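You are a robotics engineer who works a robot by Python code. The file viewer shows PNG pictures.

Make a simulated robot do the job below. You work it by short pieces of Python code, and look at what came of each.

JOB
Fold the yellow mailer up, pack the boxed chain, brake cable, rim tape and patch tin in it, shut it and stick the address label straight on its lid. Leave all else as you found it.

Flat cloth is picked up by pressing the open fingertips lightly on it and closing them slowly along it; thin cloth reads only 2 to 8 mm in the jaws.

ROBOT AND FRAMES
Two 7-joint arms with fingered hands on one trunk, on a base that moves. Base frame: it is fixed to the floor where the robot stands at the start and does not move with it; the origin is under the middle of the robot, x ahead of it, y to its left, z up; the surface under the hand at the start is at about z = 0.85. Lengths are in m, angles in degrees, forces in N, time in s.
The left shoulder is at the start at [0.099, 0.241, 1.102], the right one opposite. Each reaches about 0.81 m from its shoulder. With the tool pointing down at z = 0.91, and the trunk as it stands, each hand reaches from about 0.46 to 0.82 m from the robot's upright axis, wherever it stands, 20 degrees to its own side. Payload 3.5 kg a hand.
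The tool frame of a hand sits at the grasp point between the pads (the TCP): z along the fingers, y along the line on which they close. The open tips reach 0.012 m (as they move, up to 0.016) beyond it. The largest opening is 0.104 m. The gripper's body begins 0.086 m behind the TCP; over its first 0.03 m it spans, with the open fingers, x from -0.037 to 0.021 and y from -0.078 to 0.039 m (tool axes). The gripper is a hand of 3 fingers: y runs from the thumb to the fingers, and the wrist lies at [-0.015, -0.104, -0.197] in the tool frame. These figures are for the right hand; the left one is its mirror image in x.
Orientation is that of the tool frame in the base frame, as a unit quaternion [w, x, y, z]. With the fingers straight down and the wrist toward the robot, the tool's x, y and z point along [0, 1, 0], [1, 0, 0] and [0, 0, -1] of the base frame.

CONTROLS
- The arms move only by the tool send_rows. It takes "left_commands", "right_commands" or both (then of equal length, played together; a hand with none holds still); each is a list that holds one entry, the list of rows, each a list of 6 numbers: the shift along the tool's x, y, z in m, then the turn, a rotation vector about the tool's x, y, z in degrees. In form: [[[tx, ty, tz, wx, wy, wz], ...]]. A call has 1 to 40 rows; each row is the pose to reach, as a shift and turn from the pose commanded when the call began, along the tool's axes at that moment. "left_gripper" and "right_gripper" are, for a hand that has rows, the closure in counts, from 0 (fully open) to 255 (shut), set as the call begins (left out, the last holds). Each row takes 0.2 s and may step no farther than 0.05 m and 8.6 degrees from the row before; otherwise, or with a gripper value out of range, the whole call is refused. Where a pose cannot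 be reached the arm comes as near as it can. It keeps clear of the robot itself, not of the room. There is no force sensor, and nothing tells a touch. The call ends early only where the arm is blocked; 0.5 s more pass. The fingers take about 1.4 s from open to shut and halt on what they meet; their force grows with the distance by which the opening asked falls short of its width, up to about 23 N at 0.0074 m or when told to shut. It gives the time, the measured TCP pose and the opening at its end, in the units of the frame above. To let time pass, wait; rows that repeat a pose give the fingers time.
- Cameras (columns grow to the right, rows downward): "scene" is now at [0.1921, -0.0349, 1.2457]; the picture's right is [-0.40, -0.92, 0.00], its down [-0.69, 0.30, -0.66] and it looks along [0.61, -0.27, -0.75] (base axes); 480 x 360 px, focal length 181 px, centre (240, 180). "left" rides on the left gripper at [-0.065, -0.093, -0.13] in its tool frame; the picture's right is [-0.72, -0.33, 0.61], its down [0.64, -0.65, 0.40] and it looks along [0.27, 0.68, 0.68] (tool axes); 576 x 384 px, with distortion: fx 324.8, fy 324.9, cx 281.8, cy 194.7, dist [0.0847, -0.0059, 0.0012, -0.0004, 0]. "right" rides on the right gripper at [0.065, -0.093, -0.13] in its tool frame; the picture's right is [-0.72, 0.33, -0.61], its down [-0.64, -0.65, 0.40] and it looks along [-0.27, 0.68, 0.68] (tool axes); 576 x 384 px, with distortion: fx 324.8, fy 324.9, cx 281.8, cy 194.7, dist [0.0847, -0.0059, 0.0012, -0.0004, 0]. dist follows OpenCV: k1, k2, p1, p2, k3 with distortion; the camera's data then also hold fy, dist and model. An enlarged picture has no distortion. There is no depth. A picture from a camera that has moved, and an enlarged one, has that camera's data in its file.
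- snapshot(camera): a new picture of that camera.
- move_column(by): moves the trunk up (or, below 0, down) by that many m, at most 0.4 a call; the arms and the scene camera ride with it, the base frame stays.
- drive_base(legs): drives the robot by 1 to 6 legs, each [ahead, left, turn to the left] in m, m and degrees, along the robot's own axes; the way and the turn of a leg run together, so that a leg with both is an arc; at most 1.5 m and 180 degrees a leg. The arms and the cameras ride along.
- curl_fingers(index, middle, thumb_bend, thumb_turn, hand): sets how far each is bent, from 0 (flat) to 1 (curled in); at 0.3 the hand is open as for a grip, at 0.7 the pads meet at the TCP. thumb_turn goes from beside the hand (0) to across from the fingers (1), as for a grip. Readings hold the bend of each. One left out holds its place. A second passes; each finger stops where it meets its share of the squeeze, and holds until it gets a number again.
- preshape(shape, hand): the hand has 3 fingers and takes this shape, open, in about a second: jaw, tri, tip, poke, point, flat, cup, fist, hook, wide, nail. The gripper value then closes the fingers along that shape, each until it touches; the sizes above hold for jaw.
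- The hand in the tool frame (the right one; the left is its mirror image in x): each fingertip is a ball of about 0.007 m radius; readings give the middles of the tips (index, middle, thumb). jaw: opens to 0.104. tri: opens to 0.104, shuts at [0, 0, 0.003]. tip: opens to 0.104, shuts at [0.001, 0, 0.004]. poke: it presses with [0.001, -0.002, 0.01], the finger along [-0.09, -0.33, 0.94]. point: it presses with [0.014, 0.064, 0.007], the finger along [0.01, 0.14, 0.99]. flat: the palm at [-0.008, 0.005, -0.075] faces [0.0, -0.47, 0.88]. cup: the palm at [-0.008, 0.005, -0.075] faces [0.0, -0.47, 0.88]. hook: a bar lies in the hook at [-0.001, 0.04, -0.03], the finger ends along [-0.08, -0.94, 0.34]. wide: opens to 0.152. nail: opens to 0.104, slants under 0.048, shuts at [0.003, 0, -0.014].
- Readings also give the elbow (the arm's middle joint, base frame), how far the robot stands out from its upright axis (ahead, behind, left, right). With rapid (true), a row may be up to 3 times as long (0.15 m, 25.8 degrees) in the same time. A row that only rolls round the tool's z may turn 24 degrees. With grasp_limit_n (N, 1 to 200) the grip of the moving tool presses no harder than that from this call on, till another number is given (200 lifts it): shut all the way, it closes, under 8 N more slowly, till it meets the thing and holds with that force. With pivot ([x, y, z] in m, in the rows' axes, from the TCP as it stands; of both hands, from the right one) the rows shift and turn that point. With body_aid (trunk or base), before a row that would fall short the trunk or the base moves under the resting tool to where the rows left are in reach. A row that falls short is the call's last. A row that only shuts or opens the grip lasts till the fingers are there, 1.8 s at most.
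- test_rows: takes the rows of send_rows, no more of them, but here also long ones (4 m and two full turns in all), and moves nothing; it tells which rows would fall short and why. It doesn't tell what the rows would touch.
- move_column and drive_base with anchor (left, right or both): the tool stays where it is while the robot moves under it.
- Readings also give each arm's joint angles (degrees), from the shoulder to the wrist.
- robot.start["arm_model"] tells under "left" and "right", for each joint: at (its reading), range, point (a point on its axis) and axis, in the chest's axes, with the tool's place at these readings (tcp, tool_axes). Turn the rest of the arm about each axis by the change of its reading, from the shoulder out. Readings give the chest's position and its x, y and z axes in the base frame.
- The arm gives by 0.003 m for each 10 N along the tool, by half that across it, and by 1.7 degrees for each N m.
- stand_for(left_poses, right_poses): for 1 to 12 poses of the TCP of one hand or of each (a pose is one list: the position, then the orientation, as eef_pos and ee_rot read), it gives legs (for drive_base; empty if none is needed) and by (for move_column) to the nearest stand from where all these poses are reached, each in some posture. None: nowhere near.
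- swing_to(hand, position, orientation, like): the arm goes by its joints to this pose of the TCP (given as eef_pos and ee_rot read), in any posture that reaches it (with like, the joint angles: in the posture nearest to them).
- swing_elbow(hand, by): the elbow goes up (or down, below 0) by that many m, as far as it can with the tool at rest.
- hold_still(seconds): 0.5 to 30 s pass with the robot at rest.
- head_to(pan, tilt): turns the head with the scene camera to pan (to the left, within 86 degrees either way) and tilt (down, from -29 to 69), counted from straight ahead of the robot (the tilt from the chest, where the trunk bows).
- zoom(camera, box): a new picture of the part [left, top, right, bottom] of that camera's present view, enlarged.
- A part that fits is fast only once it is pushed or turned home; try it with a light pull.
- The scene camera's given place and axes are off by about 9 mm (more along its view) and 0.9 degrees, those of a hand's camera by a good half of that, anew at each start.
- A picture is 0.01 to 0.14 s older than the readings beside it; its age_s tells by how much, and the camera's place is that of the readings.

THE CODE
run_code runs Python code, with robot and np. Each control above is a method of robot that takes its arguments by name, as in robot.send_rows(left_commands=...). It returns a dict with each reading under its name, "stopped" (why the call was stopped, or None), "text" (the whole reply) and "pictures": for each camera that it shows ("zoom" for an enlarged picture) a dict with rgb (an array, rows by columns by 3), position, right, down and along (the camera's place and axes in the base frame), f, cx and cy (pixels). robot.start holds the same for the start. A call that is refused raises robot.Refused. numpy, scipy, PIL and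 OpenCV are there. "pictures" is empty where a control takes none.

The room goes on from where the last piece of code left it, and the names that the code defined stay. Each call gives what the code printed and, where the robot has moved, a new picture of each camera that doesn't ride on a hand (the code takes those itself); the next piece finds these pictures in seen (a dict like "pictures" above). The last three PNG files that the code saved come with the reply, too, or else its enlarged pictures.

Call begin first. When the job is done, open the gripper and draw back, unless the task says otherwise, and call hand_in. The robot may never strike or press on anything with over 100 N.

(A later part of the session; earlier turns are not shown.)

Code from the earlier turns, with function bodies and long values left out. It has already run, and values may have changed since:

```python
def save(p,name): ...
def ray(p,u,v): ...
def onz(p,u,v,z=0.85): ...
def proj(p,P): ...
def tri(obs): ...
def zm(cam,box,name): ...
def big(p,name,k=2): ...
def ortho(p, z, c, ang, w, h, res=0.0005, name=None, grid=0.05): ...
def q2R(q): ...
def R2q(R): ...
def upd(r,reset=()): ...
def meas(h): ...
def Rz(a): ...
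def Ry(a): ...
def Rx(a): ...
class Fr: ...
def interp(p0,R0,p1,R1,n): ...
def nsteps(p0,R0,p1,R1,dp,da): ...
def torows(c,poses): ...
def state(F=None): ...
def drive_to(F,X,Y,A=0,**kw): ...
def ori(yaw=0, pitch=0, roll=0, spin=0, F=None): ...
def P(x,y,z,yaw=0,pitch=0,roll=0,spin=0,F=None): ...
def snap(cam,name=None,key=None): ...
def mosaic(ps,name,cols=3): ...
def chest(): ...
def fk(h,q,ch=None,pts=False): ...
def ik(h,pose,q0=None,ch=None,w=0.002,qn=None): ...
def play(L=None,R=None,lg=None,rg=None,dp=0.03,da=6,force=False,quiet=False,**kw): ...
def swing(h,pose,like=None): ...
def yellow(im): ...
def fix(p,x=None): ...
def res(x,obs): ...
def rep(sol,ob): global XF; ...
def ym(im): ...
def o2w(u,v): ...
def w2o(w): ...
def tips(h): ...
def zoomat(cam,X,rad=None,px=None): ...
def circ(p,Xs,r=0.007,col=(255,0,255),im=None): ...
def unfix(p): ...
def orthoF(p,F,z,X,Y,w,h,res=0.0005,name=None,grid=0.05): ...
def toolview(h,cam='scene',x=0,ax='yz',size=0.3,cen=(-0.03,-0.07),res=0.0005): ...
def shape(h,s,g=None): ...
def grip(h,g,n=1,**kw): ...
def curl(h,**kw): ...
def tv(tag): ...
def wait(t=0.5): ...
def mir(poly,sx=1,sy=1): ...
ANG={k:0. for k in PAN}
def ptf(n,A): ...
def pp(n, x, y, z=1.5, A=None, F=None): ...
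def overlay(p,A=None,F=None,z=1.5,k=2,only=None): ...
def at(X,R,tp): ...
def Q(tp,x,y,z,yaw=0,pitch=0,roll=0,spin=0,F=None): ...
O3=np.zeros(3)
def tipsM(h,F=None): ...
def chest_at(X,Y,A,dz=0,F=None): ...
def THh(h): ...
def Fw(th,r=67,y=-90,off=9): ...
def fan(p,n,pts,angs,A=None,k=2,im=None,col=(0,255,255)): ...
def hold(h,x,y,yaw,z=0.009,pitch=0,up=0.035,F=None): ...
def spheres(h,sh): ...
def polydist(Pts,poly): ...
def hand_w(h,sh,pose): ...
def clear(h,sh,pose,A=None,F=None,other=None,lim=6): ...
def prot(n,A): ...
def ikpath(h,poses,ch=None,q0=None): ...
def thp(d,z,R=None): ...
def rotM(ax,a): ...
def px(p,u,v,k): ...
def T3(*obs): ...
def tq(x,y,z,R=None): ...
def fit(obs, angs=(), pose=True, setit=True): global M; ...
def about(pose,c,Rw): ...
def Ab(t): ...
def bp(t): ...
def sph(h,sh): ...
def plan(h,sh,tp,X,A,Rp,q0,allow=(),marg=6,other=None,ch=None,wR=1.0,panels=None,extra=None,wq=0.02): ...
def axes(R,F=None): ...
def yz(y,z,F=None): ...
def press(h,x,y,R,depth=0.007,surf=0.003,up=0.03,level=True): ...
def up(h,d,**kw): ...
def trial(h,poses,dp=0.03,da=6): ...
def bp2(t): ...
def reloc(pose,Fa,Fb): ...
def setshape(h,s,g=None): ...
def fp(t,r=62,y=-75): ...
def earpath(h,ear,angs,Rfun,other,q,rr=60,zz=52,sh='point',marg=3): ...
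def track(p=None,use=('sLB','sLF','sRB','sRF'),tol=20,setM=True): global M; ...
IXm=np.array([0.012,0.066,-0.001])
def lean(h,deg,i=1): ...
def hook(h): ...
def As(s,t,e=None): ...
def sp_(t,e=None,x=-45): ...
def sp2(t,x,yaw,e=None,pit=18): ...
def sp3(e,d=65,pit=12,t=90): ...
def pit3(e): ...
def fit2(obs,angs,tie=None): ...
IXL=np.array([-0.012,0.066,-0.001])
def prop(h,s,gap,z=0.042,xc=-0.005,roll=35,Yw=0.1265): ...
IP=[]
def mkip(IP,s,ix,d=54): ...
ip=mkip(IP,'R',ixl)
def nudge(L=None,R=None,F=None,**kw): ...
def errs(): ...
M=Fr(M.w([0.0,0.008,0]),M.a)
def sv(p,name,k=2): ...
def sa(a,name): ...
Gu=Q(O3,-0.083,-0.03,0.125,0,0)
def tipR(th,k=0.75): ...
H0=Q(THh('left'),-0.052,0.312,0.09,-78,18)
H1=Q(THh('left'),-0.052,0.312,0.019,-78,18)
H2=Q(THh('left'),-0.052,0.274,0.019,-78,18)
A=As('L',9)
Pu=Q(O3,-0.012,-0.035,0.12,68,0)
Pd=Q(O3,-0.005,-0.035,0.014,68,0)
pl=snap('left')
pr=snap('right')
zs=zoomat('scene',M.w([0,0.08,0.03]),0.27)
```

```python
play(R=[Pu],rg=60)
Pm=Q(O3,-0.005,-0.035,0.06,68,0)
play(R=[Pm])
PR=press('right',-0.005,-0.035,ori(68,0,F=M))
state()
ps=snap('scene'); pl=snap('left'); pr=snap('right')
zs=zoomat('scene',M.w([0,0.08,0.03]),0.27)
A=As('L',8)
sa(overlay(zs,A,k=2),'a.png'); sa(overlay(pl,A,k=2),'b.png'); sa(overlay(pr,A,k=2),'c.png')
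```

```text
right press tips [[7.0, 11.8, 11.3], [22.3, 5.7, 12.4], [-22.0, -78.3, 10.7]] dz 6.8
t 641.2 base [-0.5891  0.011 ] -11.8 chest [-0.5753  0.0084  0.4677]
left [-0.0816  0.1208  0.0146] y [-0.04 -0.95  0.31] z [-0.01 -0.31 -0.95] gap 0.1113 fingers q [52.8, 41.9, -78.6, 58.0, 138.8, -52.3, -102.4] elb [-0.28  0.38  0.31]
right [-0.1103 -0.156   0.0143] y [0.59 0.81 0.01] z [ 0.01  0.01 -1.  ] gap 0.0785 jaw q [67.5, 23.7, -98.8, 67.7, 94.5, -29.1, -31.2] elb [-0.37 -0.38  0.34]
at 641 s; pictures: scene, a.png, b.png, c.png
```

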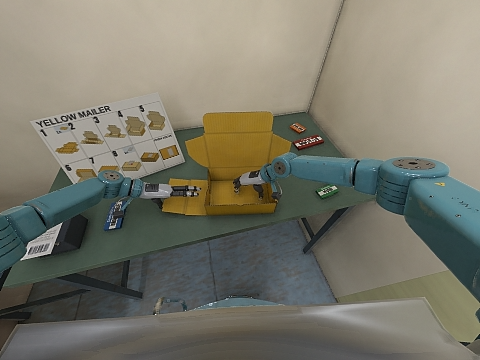

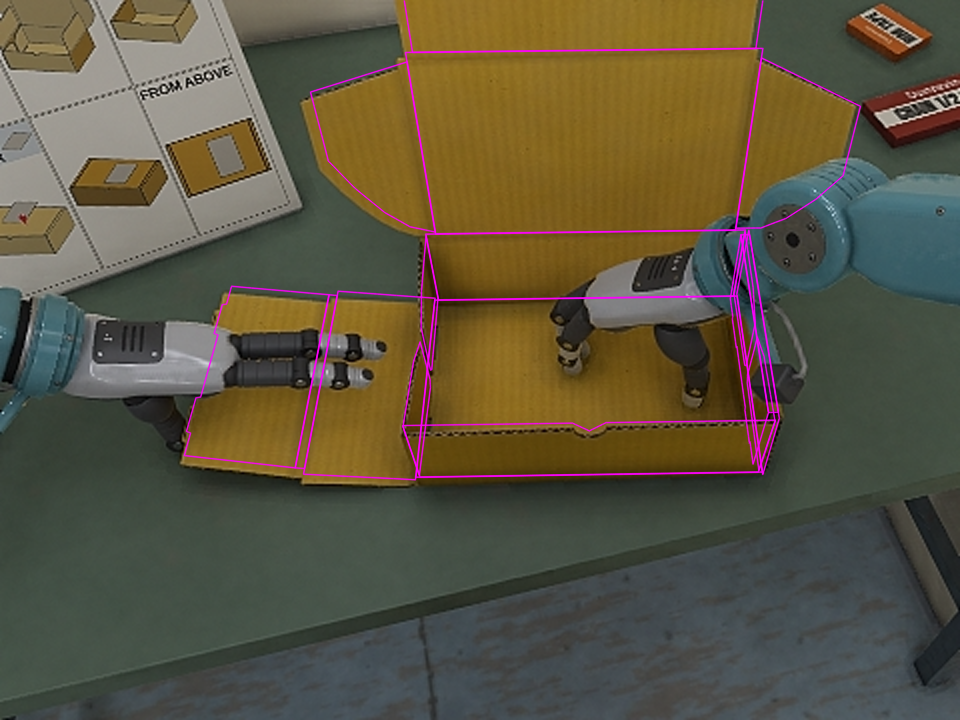

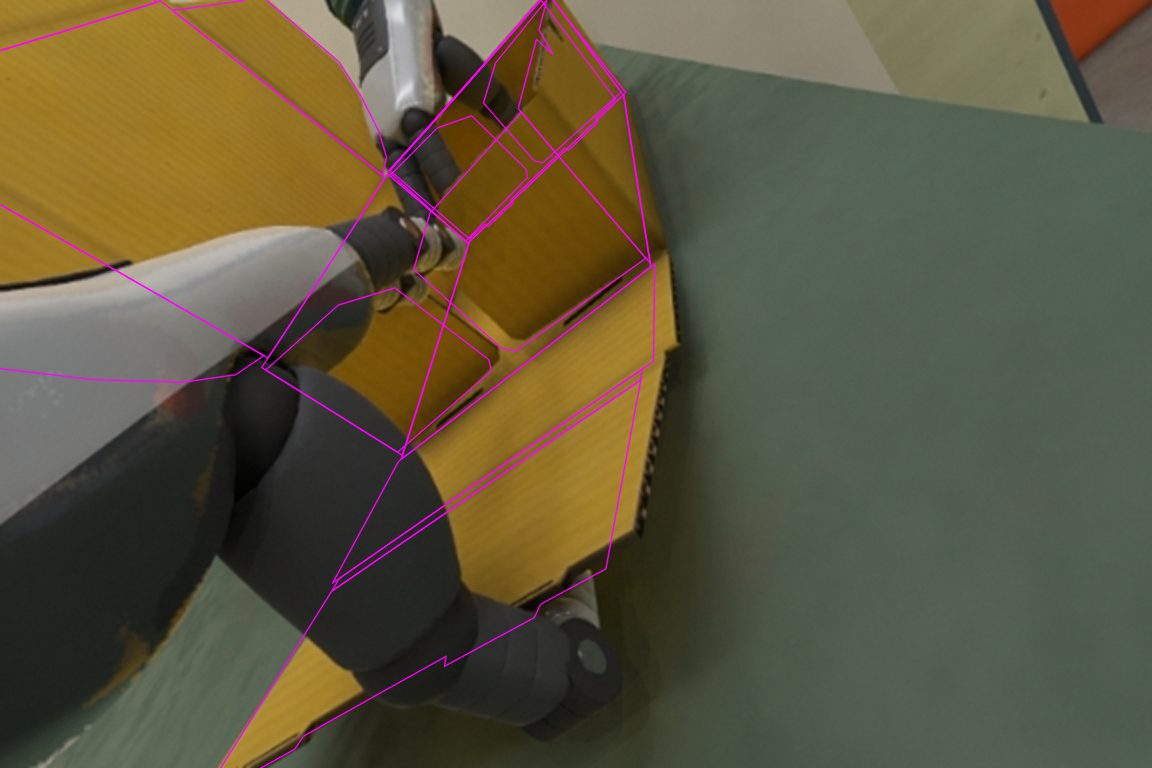

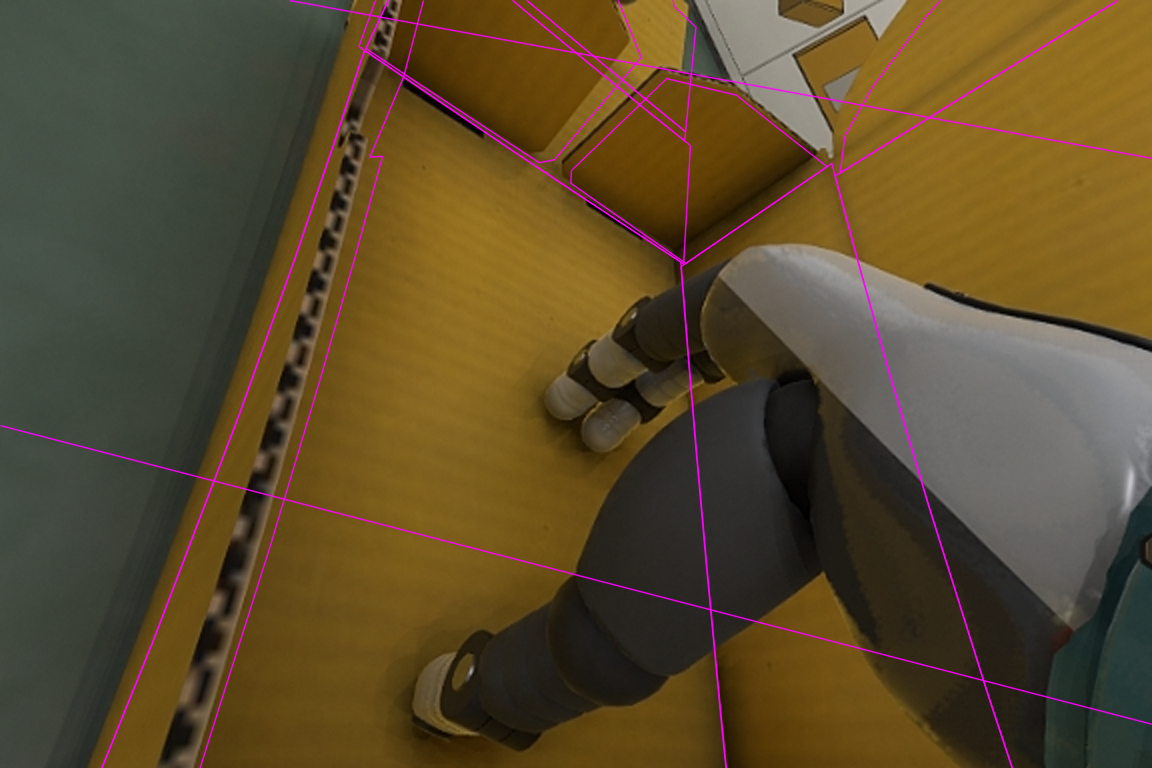

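```python
ANG.update({'oL':8,'sL':2,'iL':2})
obs=[(zs,403,432,2,'F',-158.5,122),(zs,779,424,2,'F',-158.5,-122),(zs,301,484,2,'oL',-83,203.5),(zs,334,296,2,'oL',83,203.5),(zs,414,486,2,'oL',-83,125),
(pl,668,249,2,'oL',-83,125),(pl,680,344,2,'oL',-83,203.5),(pl,640,533,2,'iL',-76,285.5),(zs,180,464,2,'iL',-76,285.5),(zs,224,293,2,'iL',76,285.5)]
fit(obs,angs=('oL','iL'))
print(tipsM('left'))
for t in (8,14,20,30,45,60,75,90):
    A=As('L',t); print(t,{k:round(float(v),1) for k,v in A.items() if k in('oL','sL','iL')},np.round(M.l(pp('iL',-45,275,-7.3,A))*1000))
for e in (17,29,47):
    A=As('L',90,e); print(e,{k:round(float(v),1) for k,v in A.items() if k in('oL','sL','iL')},np.round(M.l(pp('iL',-45,275,-7.3,A))*1000))
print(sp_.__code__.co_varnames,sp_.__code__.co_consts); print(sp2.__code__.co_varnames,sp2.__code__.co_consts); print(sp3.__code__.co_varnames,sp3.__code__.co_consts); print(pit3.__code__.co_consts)
```

```text
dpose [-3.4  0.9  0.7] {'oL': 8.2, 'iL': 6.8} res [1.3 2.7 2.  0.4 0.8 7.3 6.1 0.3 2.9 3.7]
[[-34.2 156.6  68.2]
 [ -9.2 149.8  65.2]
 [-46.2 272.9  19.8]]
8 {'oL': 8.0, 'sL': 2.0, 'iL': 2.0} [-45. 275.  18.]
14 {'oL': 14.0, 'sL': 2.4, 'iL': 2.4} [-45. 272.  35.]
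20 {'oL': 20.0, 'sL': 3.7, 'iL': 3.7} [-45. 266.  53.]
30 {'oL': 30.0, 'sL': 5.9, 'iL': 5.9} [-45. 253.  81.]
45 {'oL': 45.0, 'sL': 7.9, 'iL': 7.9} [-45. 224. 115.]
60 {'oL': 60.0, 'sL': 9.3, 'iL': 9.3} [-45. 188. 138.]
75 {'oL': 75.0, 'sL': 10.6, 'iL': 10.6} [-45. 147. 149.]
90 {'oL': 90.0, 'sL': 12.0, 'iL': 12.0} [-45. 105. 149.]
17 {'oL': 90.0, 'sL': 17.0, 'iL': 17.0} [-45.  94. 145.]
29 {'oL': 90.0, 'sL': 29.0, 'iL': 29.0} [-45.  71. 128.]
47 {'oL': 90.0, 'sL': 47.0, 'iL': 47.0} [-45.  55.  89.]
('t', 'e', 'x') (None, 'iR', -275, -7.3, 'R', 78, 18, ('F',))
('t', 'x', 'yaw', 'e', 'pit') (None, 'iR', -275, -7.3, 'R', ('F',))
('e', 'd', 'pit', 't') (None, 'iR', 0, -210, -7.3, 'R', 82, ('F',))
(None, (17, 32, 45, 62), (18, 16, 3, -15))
at 641 s; pictures: none, as the robot has not moved
```

```python
TL=THh('left')
def spL(t,x,yaw=-78,e=None,pit=18,d=275,off=-7.3):
    A=As('L',t,e)
    return at(pp('iL',x,d,off,A),ori(yaw,pit,F=M),TL),A
PRp=meas('right')
seq=[(14,-46,-78),(22,-44,-78),(30,-40,-78),(38,-35,-78),(45,-30,-79),(53,-25,-80),(60,-20,-80),(68,-15,-81),(75,-10,-82),(83,-8,-82),(90,-8,-82)]
for t,x,yaw in seq:
    p,A=spL(t,x,yaw)
    print(t,np.round(M.l(p[0])*1000),clear('left','th',p,A,other=(60,PRp),lim=12))
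for e in (17,23,29):
    p,A=spL(90,-8,-82,e)
    print(e,clear('left','th',p,A,other=(60,PRp),lim=12),clear('left','thh',p,A,other=(60,PRp),lim=12))
_=trial('left',[spL(t,x,yaw)[0] for t,x,yaw in seq]+[spL(90,-8,-82,e)[0] for e in (17,23,29)])
```

```text
14 [-38. 240.  31.] [(0.0, 'thumb3', 'iL'), (3.2, 'thumb2', 'iL'), (11.6, 'thumb1', 'iL')]
22 [-36. 232.  55.] [(0.0, 'thumb3', 'iL'), (6.1, 'thumb2', 'iL')]
30 [-32. 220.  77.] [(-0.0, 'thumb3', 'iL'), (9.3, 'thumb2', 'iL')]
38 [-27. 206.  96.] [(0.0, 'thumb3', 'iL')]
45 [-23. 192. 110.] [(0.0, 'thumb3', 'iL')]
53 [-18. 173. 124.] [(0.0, 'thumb3', 'iL')]
60 [-13. 156. 133.] [(0.0, 'thumb3', 'iL')]
68 [ -9. 134. 141.] [(0.0, 'thumb3', 'iL')]
75 [ -4. 115. 145.] [(0.0, 'thumb3', 'iL')]
83 [ -2.  92. 146.] [(-0.0, 'thumb3', 'iL')]
90 [ -2.  73. 145.] [(0.0, 'thumb3', 'iL')]
17 [(0.0, 'thumb3', 'iL')] [(0.0, 'thumb3', 'iL')]
23 [(-0.0, 'thumb3', 'iL')] [(-0.0, 'thumb3', 'iL')]
29 [(0.0, 'thumb3', 'iL'), (9.3, 'thumb2', 'iL'), (19.5, 'index3', 'other flange')] [(0.0, 'thumb3', 'iL'), (9.3, 'thumb2', 'iL'), (19.5, 'index3', 'other palm')]
14 every row is in reach
at 641 s; pictures: scene
```

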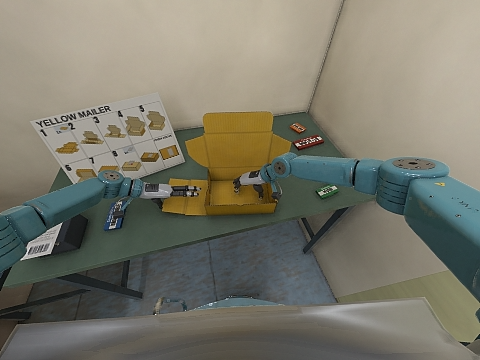

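```python
def look(A=None,c=(0,0.08,0.05),rad=0.25,ov=True):
    global ps,pl,pr,zs
    ps=snap('scene'); pl=snap('left'); pr=snap('right')
    zs=zoomat('scene',M.w(list(c)),rad)
    if ov:
        sa(overlay(zs,A,k=2),'a.png'); sa(overlay(pl,A,k=2),'b.png'); sa(overlay(pr,A,k=2),'c.png')
    else:
        sv(zs,'a.png',2); sv(pl,'b.png',2); sv(pr,'c.png',2)
play(L=[spL(t,x,yaw)[0] for t,x,yaw in seq[:6]],dp=0.012)
print(tipsM('left'))
look(As('L',53))
```

```text
[[-15.6  89.3 178.7]
 [  9.2  81.8 175.8]
 [-24.4 205.8 129.8]]
at 645 s; pictures: scene, a.png, b.png, c.png
```

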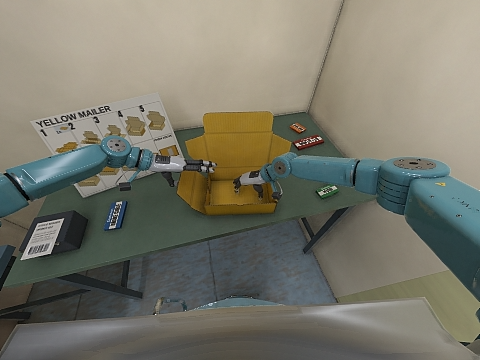

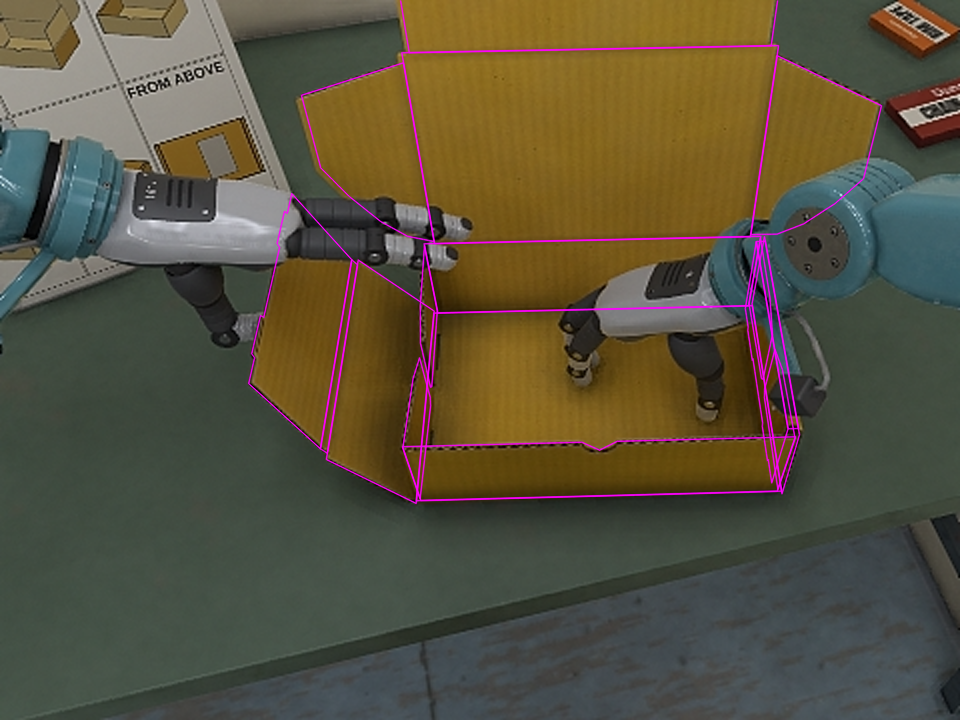

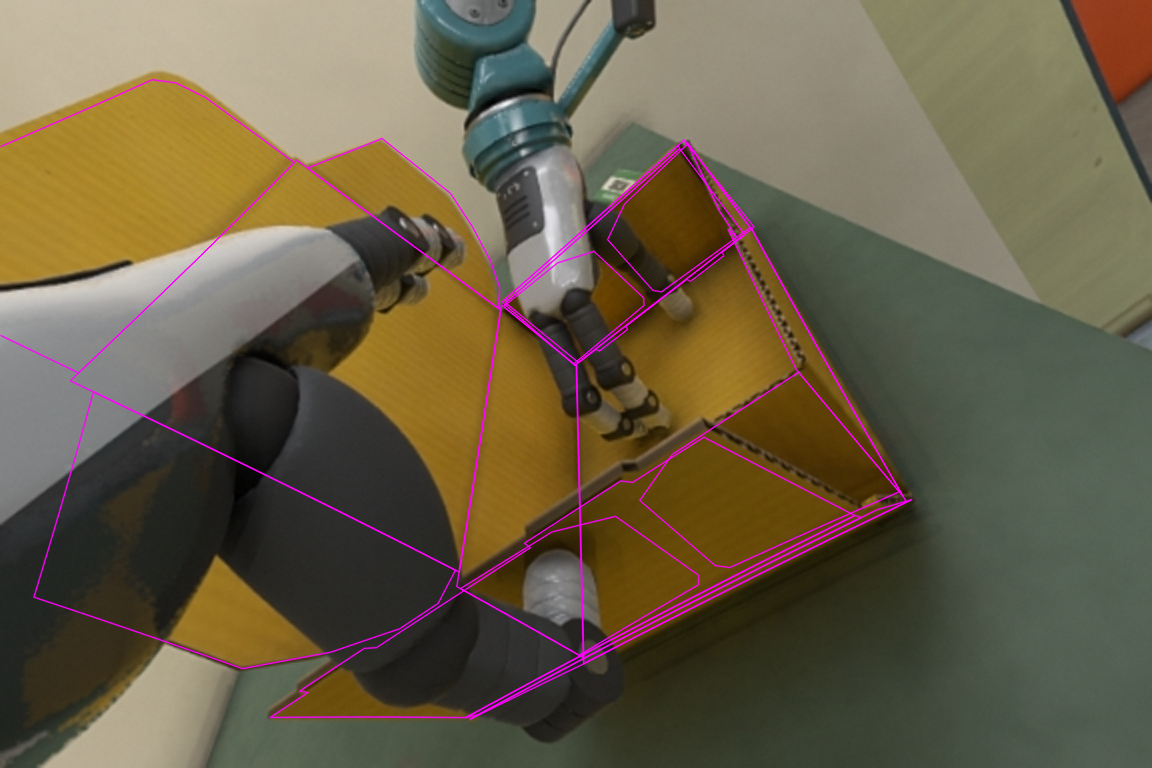

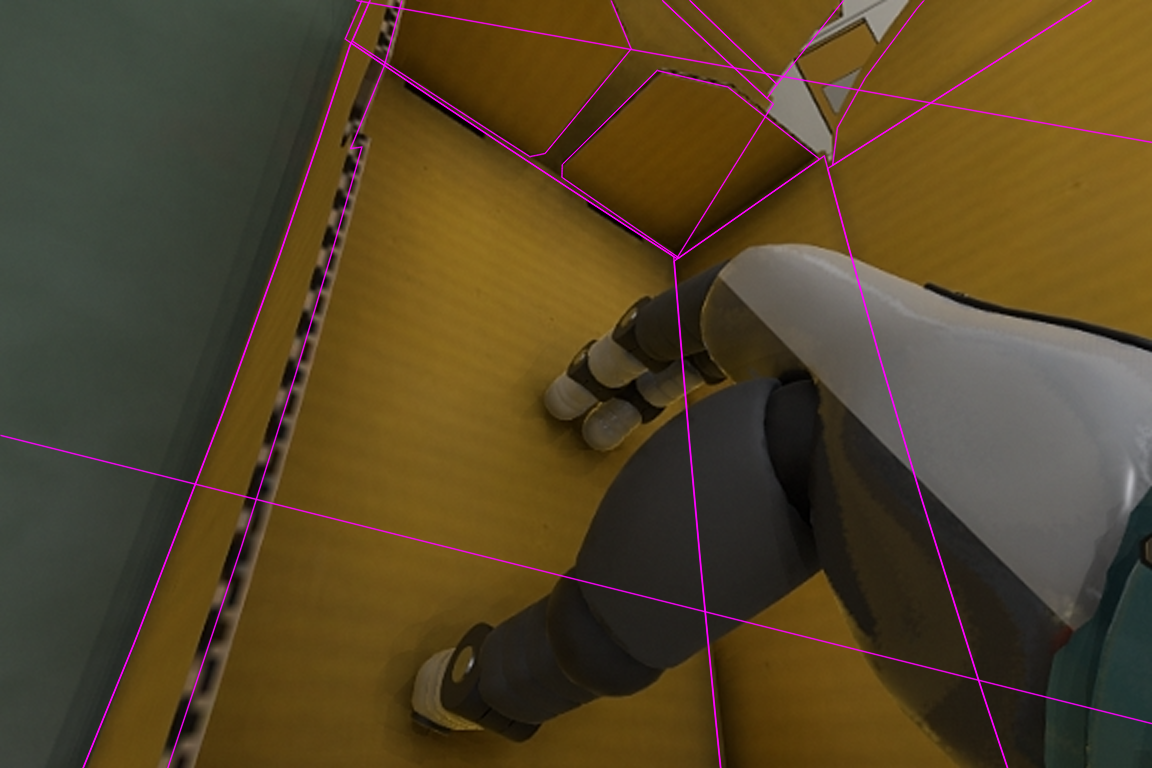

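```python
play(L=[spL(t,x,yaw)[0] for t,x,yaw in seq[6:]]+[spL(90,-8,-82,17)[0]],dp=0.012)
print(tipsM('left'))
look(As('L',90,17))
```

```text
left err(T) mm [1.9 1.  2.3] deg 0.3
[[ -1.5 -21.8 196.4]
 [ 23.  -30.2 193.3]
 [ -5.1  95.9 148. ]]
at 648 s; pictures: scene, a.png, b.png, c.png
```

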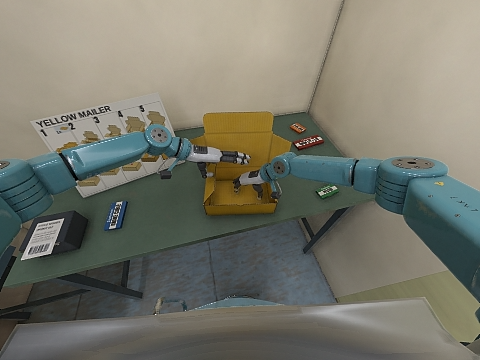

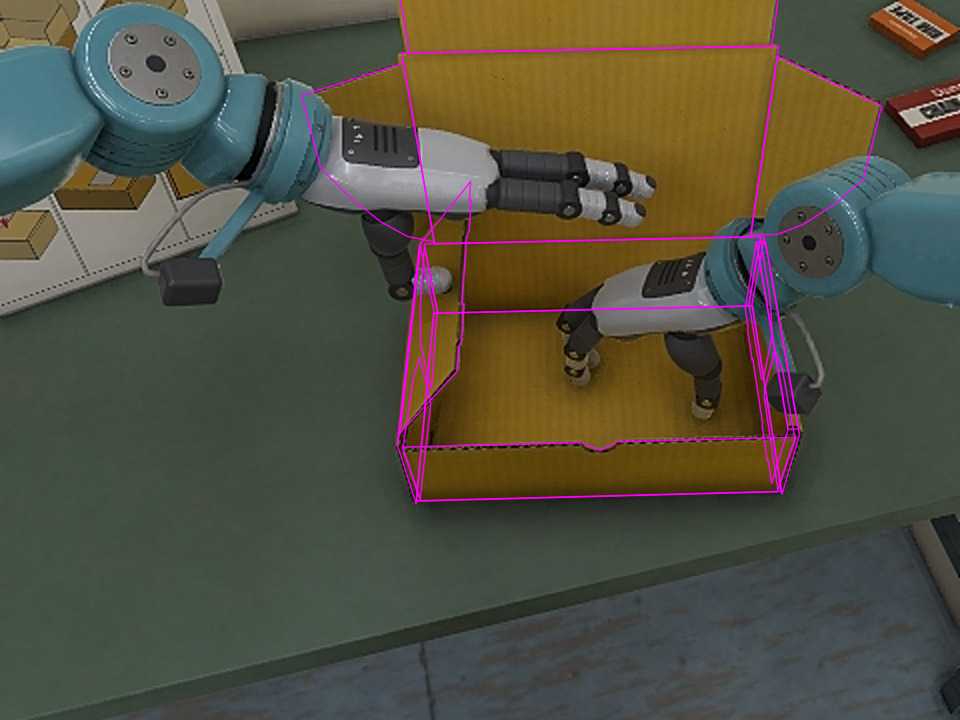

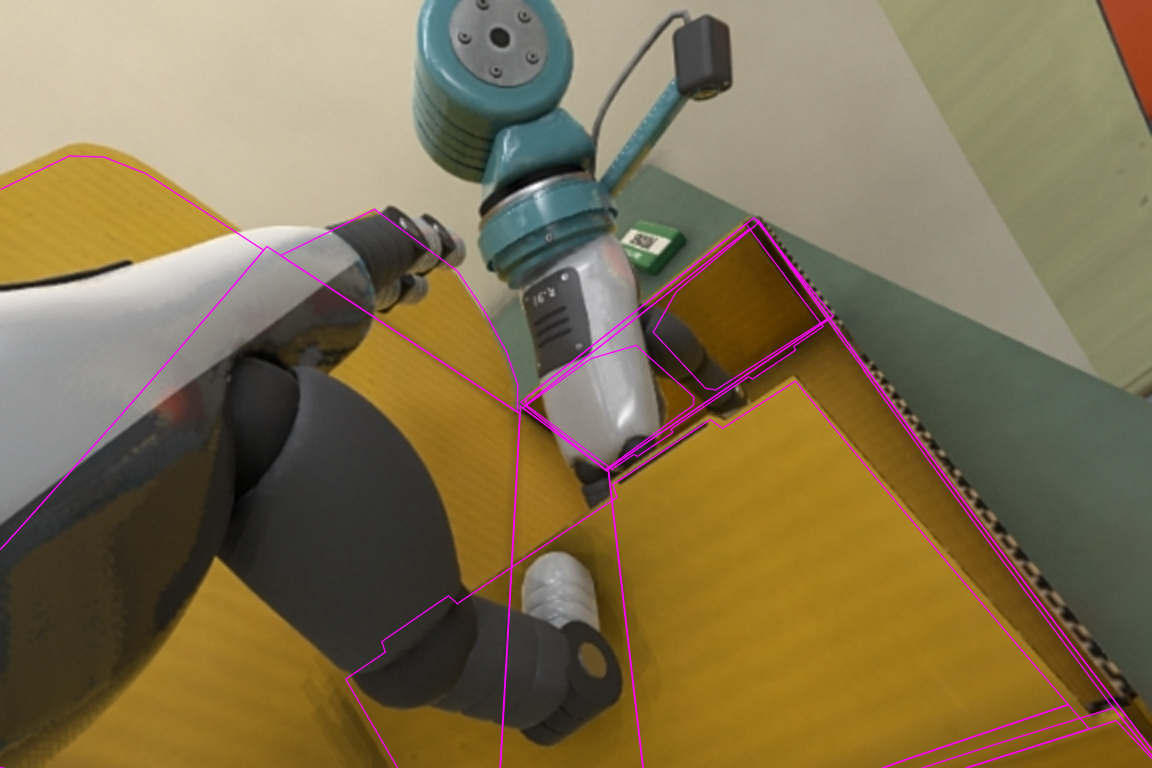

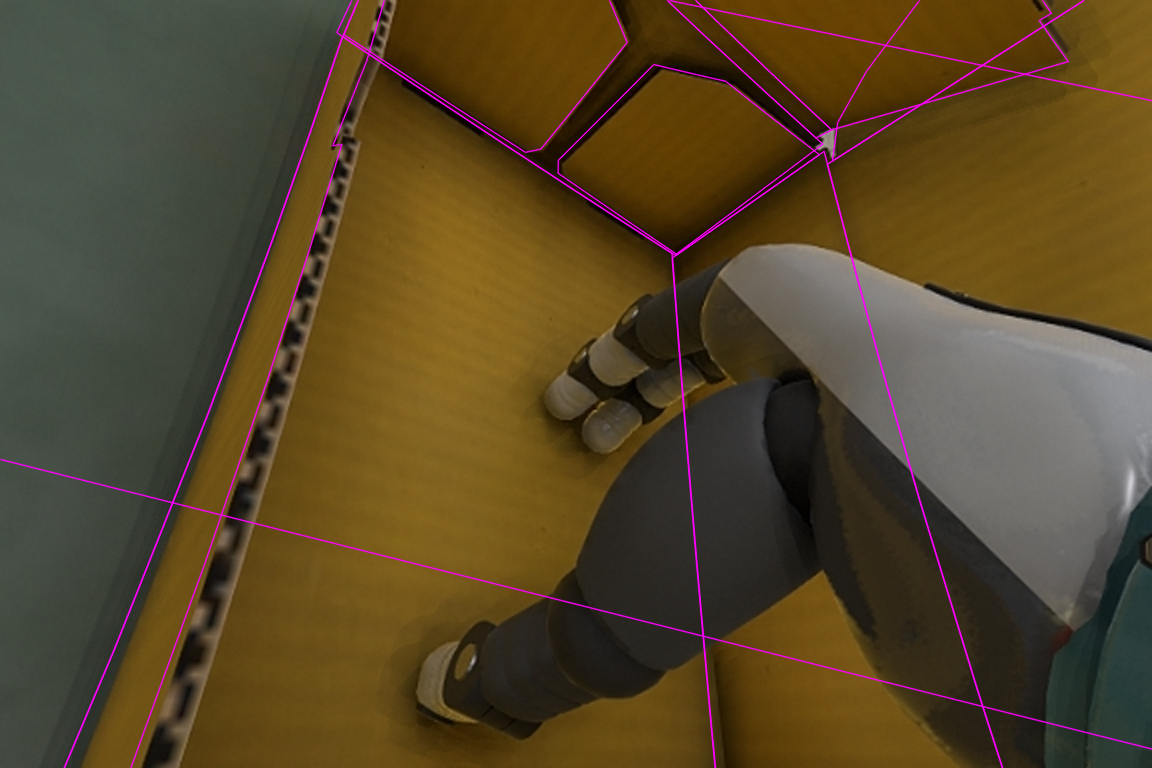

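```python
def sp3L(e,d,pit,t=90,x=-4,yaw=-82):
    A=As('L',t,e)
    return at(pp('iL',x,210+d,-7.3,A),ori(yaw,pit,F=M),TL),A
for e,d in ((17,65),(23,63),(29,61),(35,60),(41,59),(47,58)):
    p,A=sp3L(e,d,pit3(e))
    print(e,round(float(pit3(e))),np.round(M.l(pp('iL',0,210+d,-7.3,A))*1000),clear('left','thh',p,A,other=(60,PRp),lim=12))
p29,A29=sp3L(29,61,pit3(29))
ex=[Q(O3,-0.005,-0.035,0.035,68,0),Q(O3,-0.012,-0.075,0.05,68,0),Q(O3,-0.015,-0.08,0.11,68,0),Q(O3,-0.03,-0.12,0.15,64,5)]
for i,q in enumerate(ex):
    print(i,clear('right',200 if i else 60,q,A29,other=('thh',p29),lim=20))
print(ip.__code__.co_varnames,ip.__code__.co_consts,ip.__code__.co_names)
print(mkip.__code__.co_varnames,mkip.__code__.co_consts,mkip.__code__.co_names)
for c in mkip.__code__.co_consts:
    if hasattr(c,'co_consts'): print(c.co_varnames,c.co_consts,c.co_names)
print(IP, IXm, IXL)
```

```text
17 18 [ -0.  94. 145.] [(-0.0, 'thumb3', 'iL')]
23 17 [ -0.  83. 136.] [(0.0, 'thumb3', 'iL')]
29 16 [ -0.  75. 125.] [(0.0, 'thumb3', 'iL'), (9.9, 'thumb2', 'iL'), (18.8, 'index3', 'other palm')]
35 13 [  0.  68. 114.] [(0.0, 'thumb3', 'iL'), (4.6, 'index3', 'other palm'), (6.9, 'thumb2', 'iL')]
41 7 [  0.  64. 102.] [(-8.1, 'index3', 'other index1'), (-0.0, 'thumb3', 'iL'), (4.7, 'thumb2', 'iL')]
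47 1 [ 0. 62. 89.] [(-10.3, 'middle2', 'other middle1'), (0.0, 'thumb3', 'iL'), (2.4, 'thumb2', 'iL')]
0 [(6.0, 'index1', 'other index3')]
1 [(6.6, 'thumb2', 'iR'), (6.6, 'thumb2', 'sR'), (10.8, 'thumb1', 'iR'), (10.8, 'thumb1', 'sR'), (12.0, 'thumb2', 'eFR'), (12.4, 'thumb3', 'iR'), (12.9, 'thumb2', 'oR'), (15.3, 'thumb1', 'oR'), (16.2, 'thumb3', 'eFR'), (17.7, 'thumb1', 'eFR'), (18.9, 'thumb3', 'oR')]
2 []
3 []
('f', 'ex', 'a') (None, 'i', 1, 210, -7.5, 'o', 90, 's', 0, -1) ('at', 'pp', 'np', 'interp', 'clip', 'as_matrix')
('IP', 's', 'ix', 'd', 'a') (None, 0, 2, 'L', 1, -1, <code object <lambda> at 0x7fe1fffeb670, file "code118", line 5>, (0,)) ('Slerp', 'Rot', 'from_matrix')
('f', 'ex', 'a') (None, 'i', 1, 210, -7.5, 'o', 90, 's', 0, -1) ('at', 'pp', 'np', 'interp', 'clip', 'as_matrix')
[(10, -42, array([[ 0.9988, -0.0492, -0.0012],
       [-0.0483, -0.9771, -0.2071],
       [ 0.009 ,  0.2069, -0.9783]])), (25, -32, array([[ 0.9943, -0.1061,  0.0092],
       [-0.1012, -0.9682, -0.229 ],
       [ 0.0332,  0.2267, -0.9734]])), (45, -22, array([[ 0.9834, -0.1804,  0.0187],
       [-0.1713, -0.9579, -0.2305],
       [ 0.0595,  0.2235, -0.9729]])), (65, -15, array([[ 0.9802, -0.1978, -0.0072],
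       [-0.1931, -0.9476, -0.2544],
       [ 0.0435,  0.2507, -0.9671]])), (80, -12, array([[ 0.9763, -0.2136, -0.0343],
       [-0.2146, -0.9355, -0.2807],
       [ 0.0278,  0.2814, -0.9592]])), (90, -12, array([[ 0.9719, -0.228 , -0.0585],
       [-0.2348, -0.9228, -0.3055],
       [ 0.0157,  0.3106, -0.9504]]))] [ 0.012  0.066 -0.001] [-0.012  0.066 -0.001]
at 648 s; pictures: none, as the robot has not moved
```

```python
curl('left',index=0.56,middle=0.56)
wait(0.5)
print(tipsM('left'))
play(L=[sp3L(e,d,pit3(e))[0] for e,d in ((20,64),(24,63),(28,61))],dp=0.008)
print(tipsM('left'))
p28,A28=sp3L(28,61,pit3(28))
ex=[Q(O3,-0.006,-0.045,0.025,68,0),Q(O3,-0.012,-0.066,0.045,68,0),Q(O3,-0.015,-0.072,0.075,68,0),Q(O3,-0.018,-0.085,0.11,68,0),Q(O3,-0.035,-0.125,0.15,64,5)]
for i,q in enumerate(ex):
    print(i,clear('right',200 if i else 60,q,A28,other=('thh',meas('left')),lim=20))
print(clear('right',200,ex[0],A28,other=('thh',meas('left')),lim=20))
look(A28)
```

```text
[[ -2.8  32.9 147.5]
 [ 14.3  33.4 145.4]
 [ -7.3  96.1 147.2]]
left err(T) mm [0.  1.4 2.8] deg 0.6
[[ -0.5  19.  127.8]
 [ 15.4  20.6 128.3]
 [ -3.8  75.8 130.2]]
0 [(10.7, 'middle3', 'base'), (11.5, 'index3', 'base'), (12.5, 'thumb3', 'base'), (13.7, 'middle3', 'table')]
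1 [(14.4, 'thumb1', 'iR'), (14.4, 'thumb1', 'sR'), (14.5, 'thumb2', 'iR'), (14.5, 'thumb2', 'sR'), (19.8, 'thumb2', 'eFR')]
2 [(15.0, 'thumb2', 'iR'), (15.0, 'thumb2', 'sR'), (15.6, 'thumb3', 'iR'), (15.6, 'thumb3', 'sR')]
3 []
4 []
[(10.7, 'middle3', 'base'), (10.9, 'index3', 'base'), (11.9, 'thumb3', 'base'), (13.7, 'middle3', 'table'), (19.3, 'middle2', 'base')]
at 652 s; pictures: scene, a.png, b.png, c.png
```

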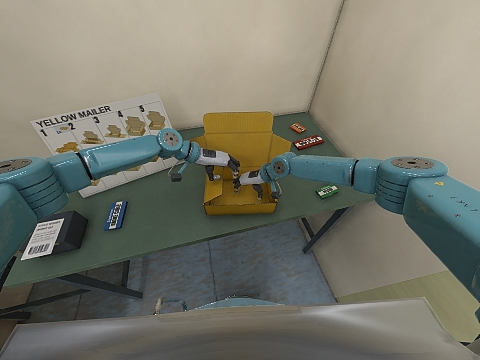

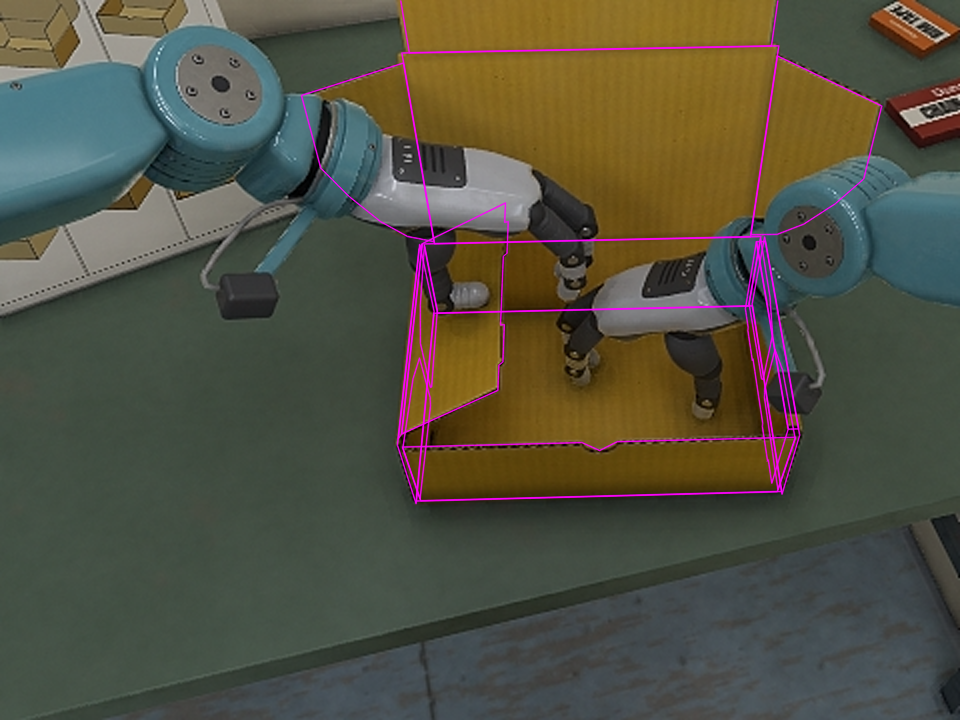

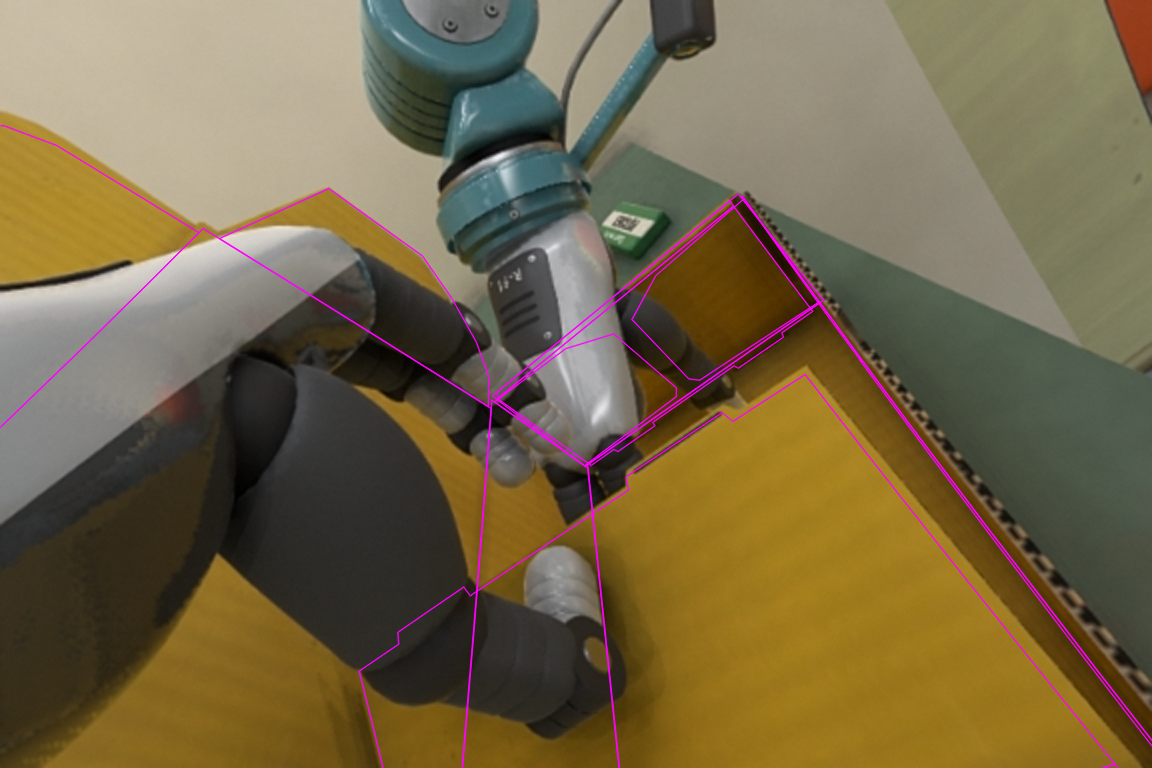

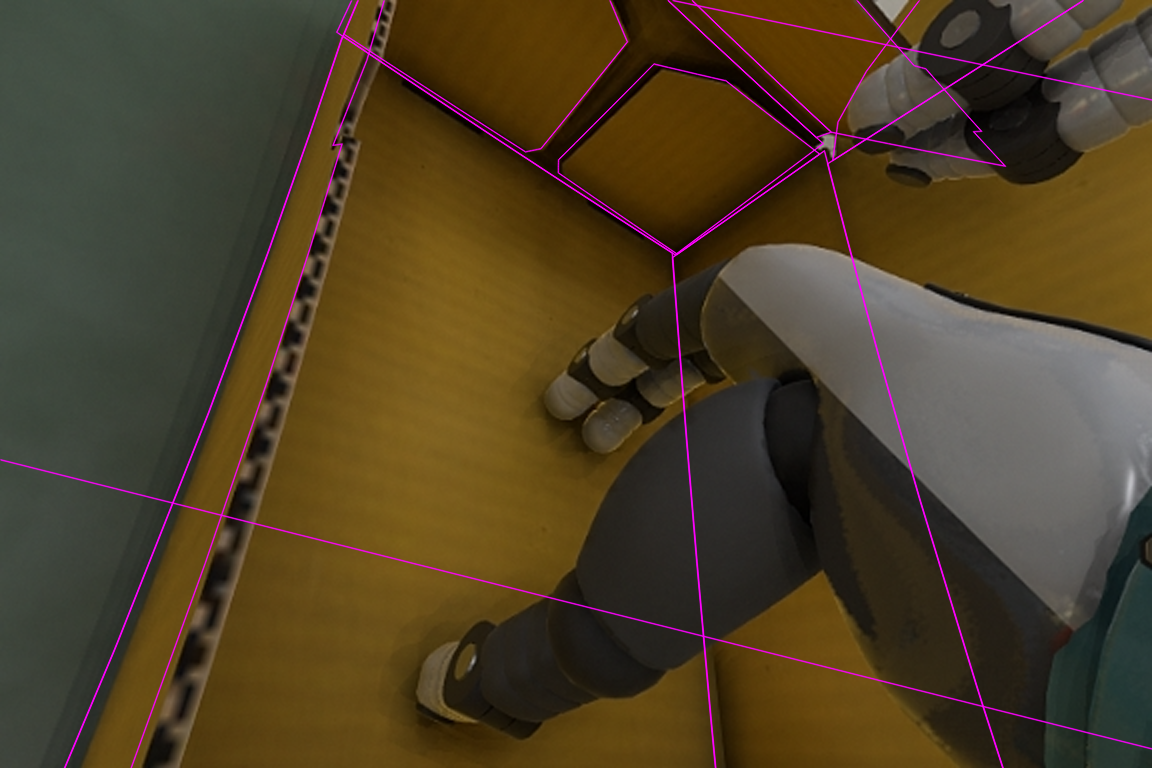

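```python
play(R=[Q(O3,-0.005,-0.036,0.02,68,0)],dp=0.005,quiet=True)
play(R=[ex[0]],dp=0.01)
grip('right',200,n=2)
play(R=ex[1:],dp=0.02)
play(L=[sp3L(e,d,pit3(e))[0] for e,d in ((32,60),(37,60),(42,59),(47,58))],dp=0.007)
print(tipsM('left'))
A47=As('L',90,47); A47.update({'sL':88,'iL':5})
look(A47)
```

```text
[[-1.3  5.7 72.9]
 [14.7  7.2 73. ]
 [-5.1 60.8 91.4]]
at 660 s; pictures: scene, a.png, b.png, c.png
```

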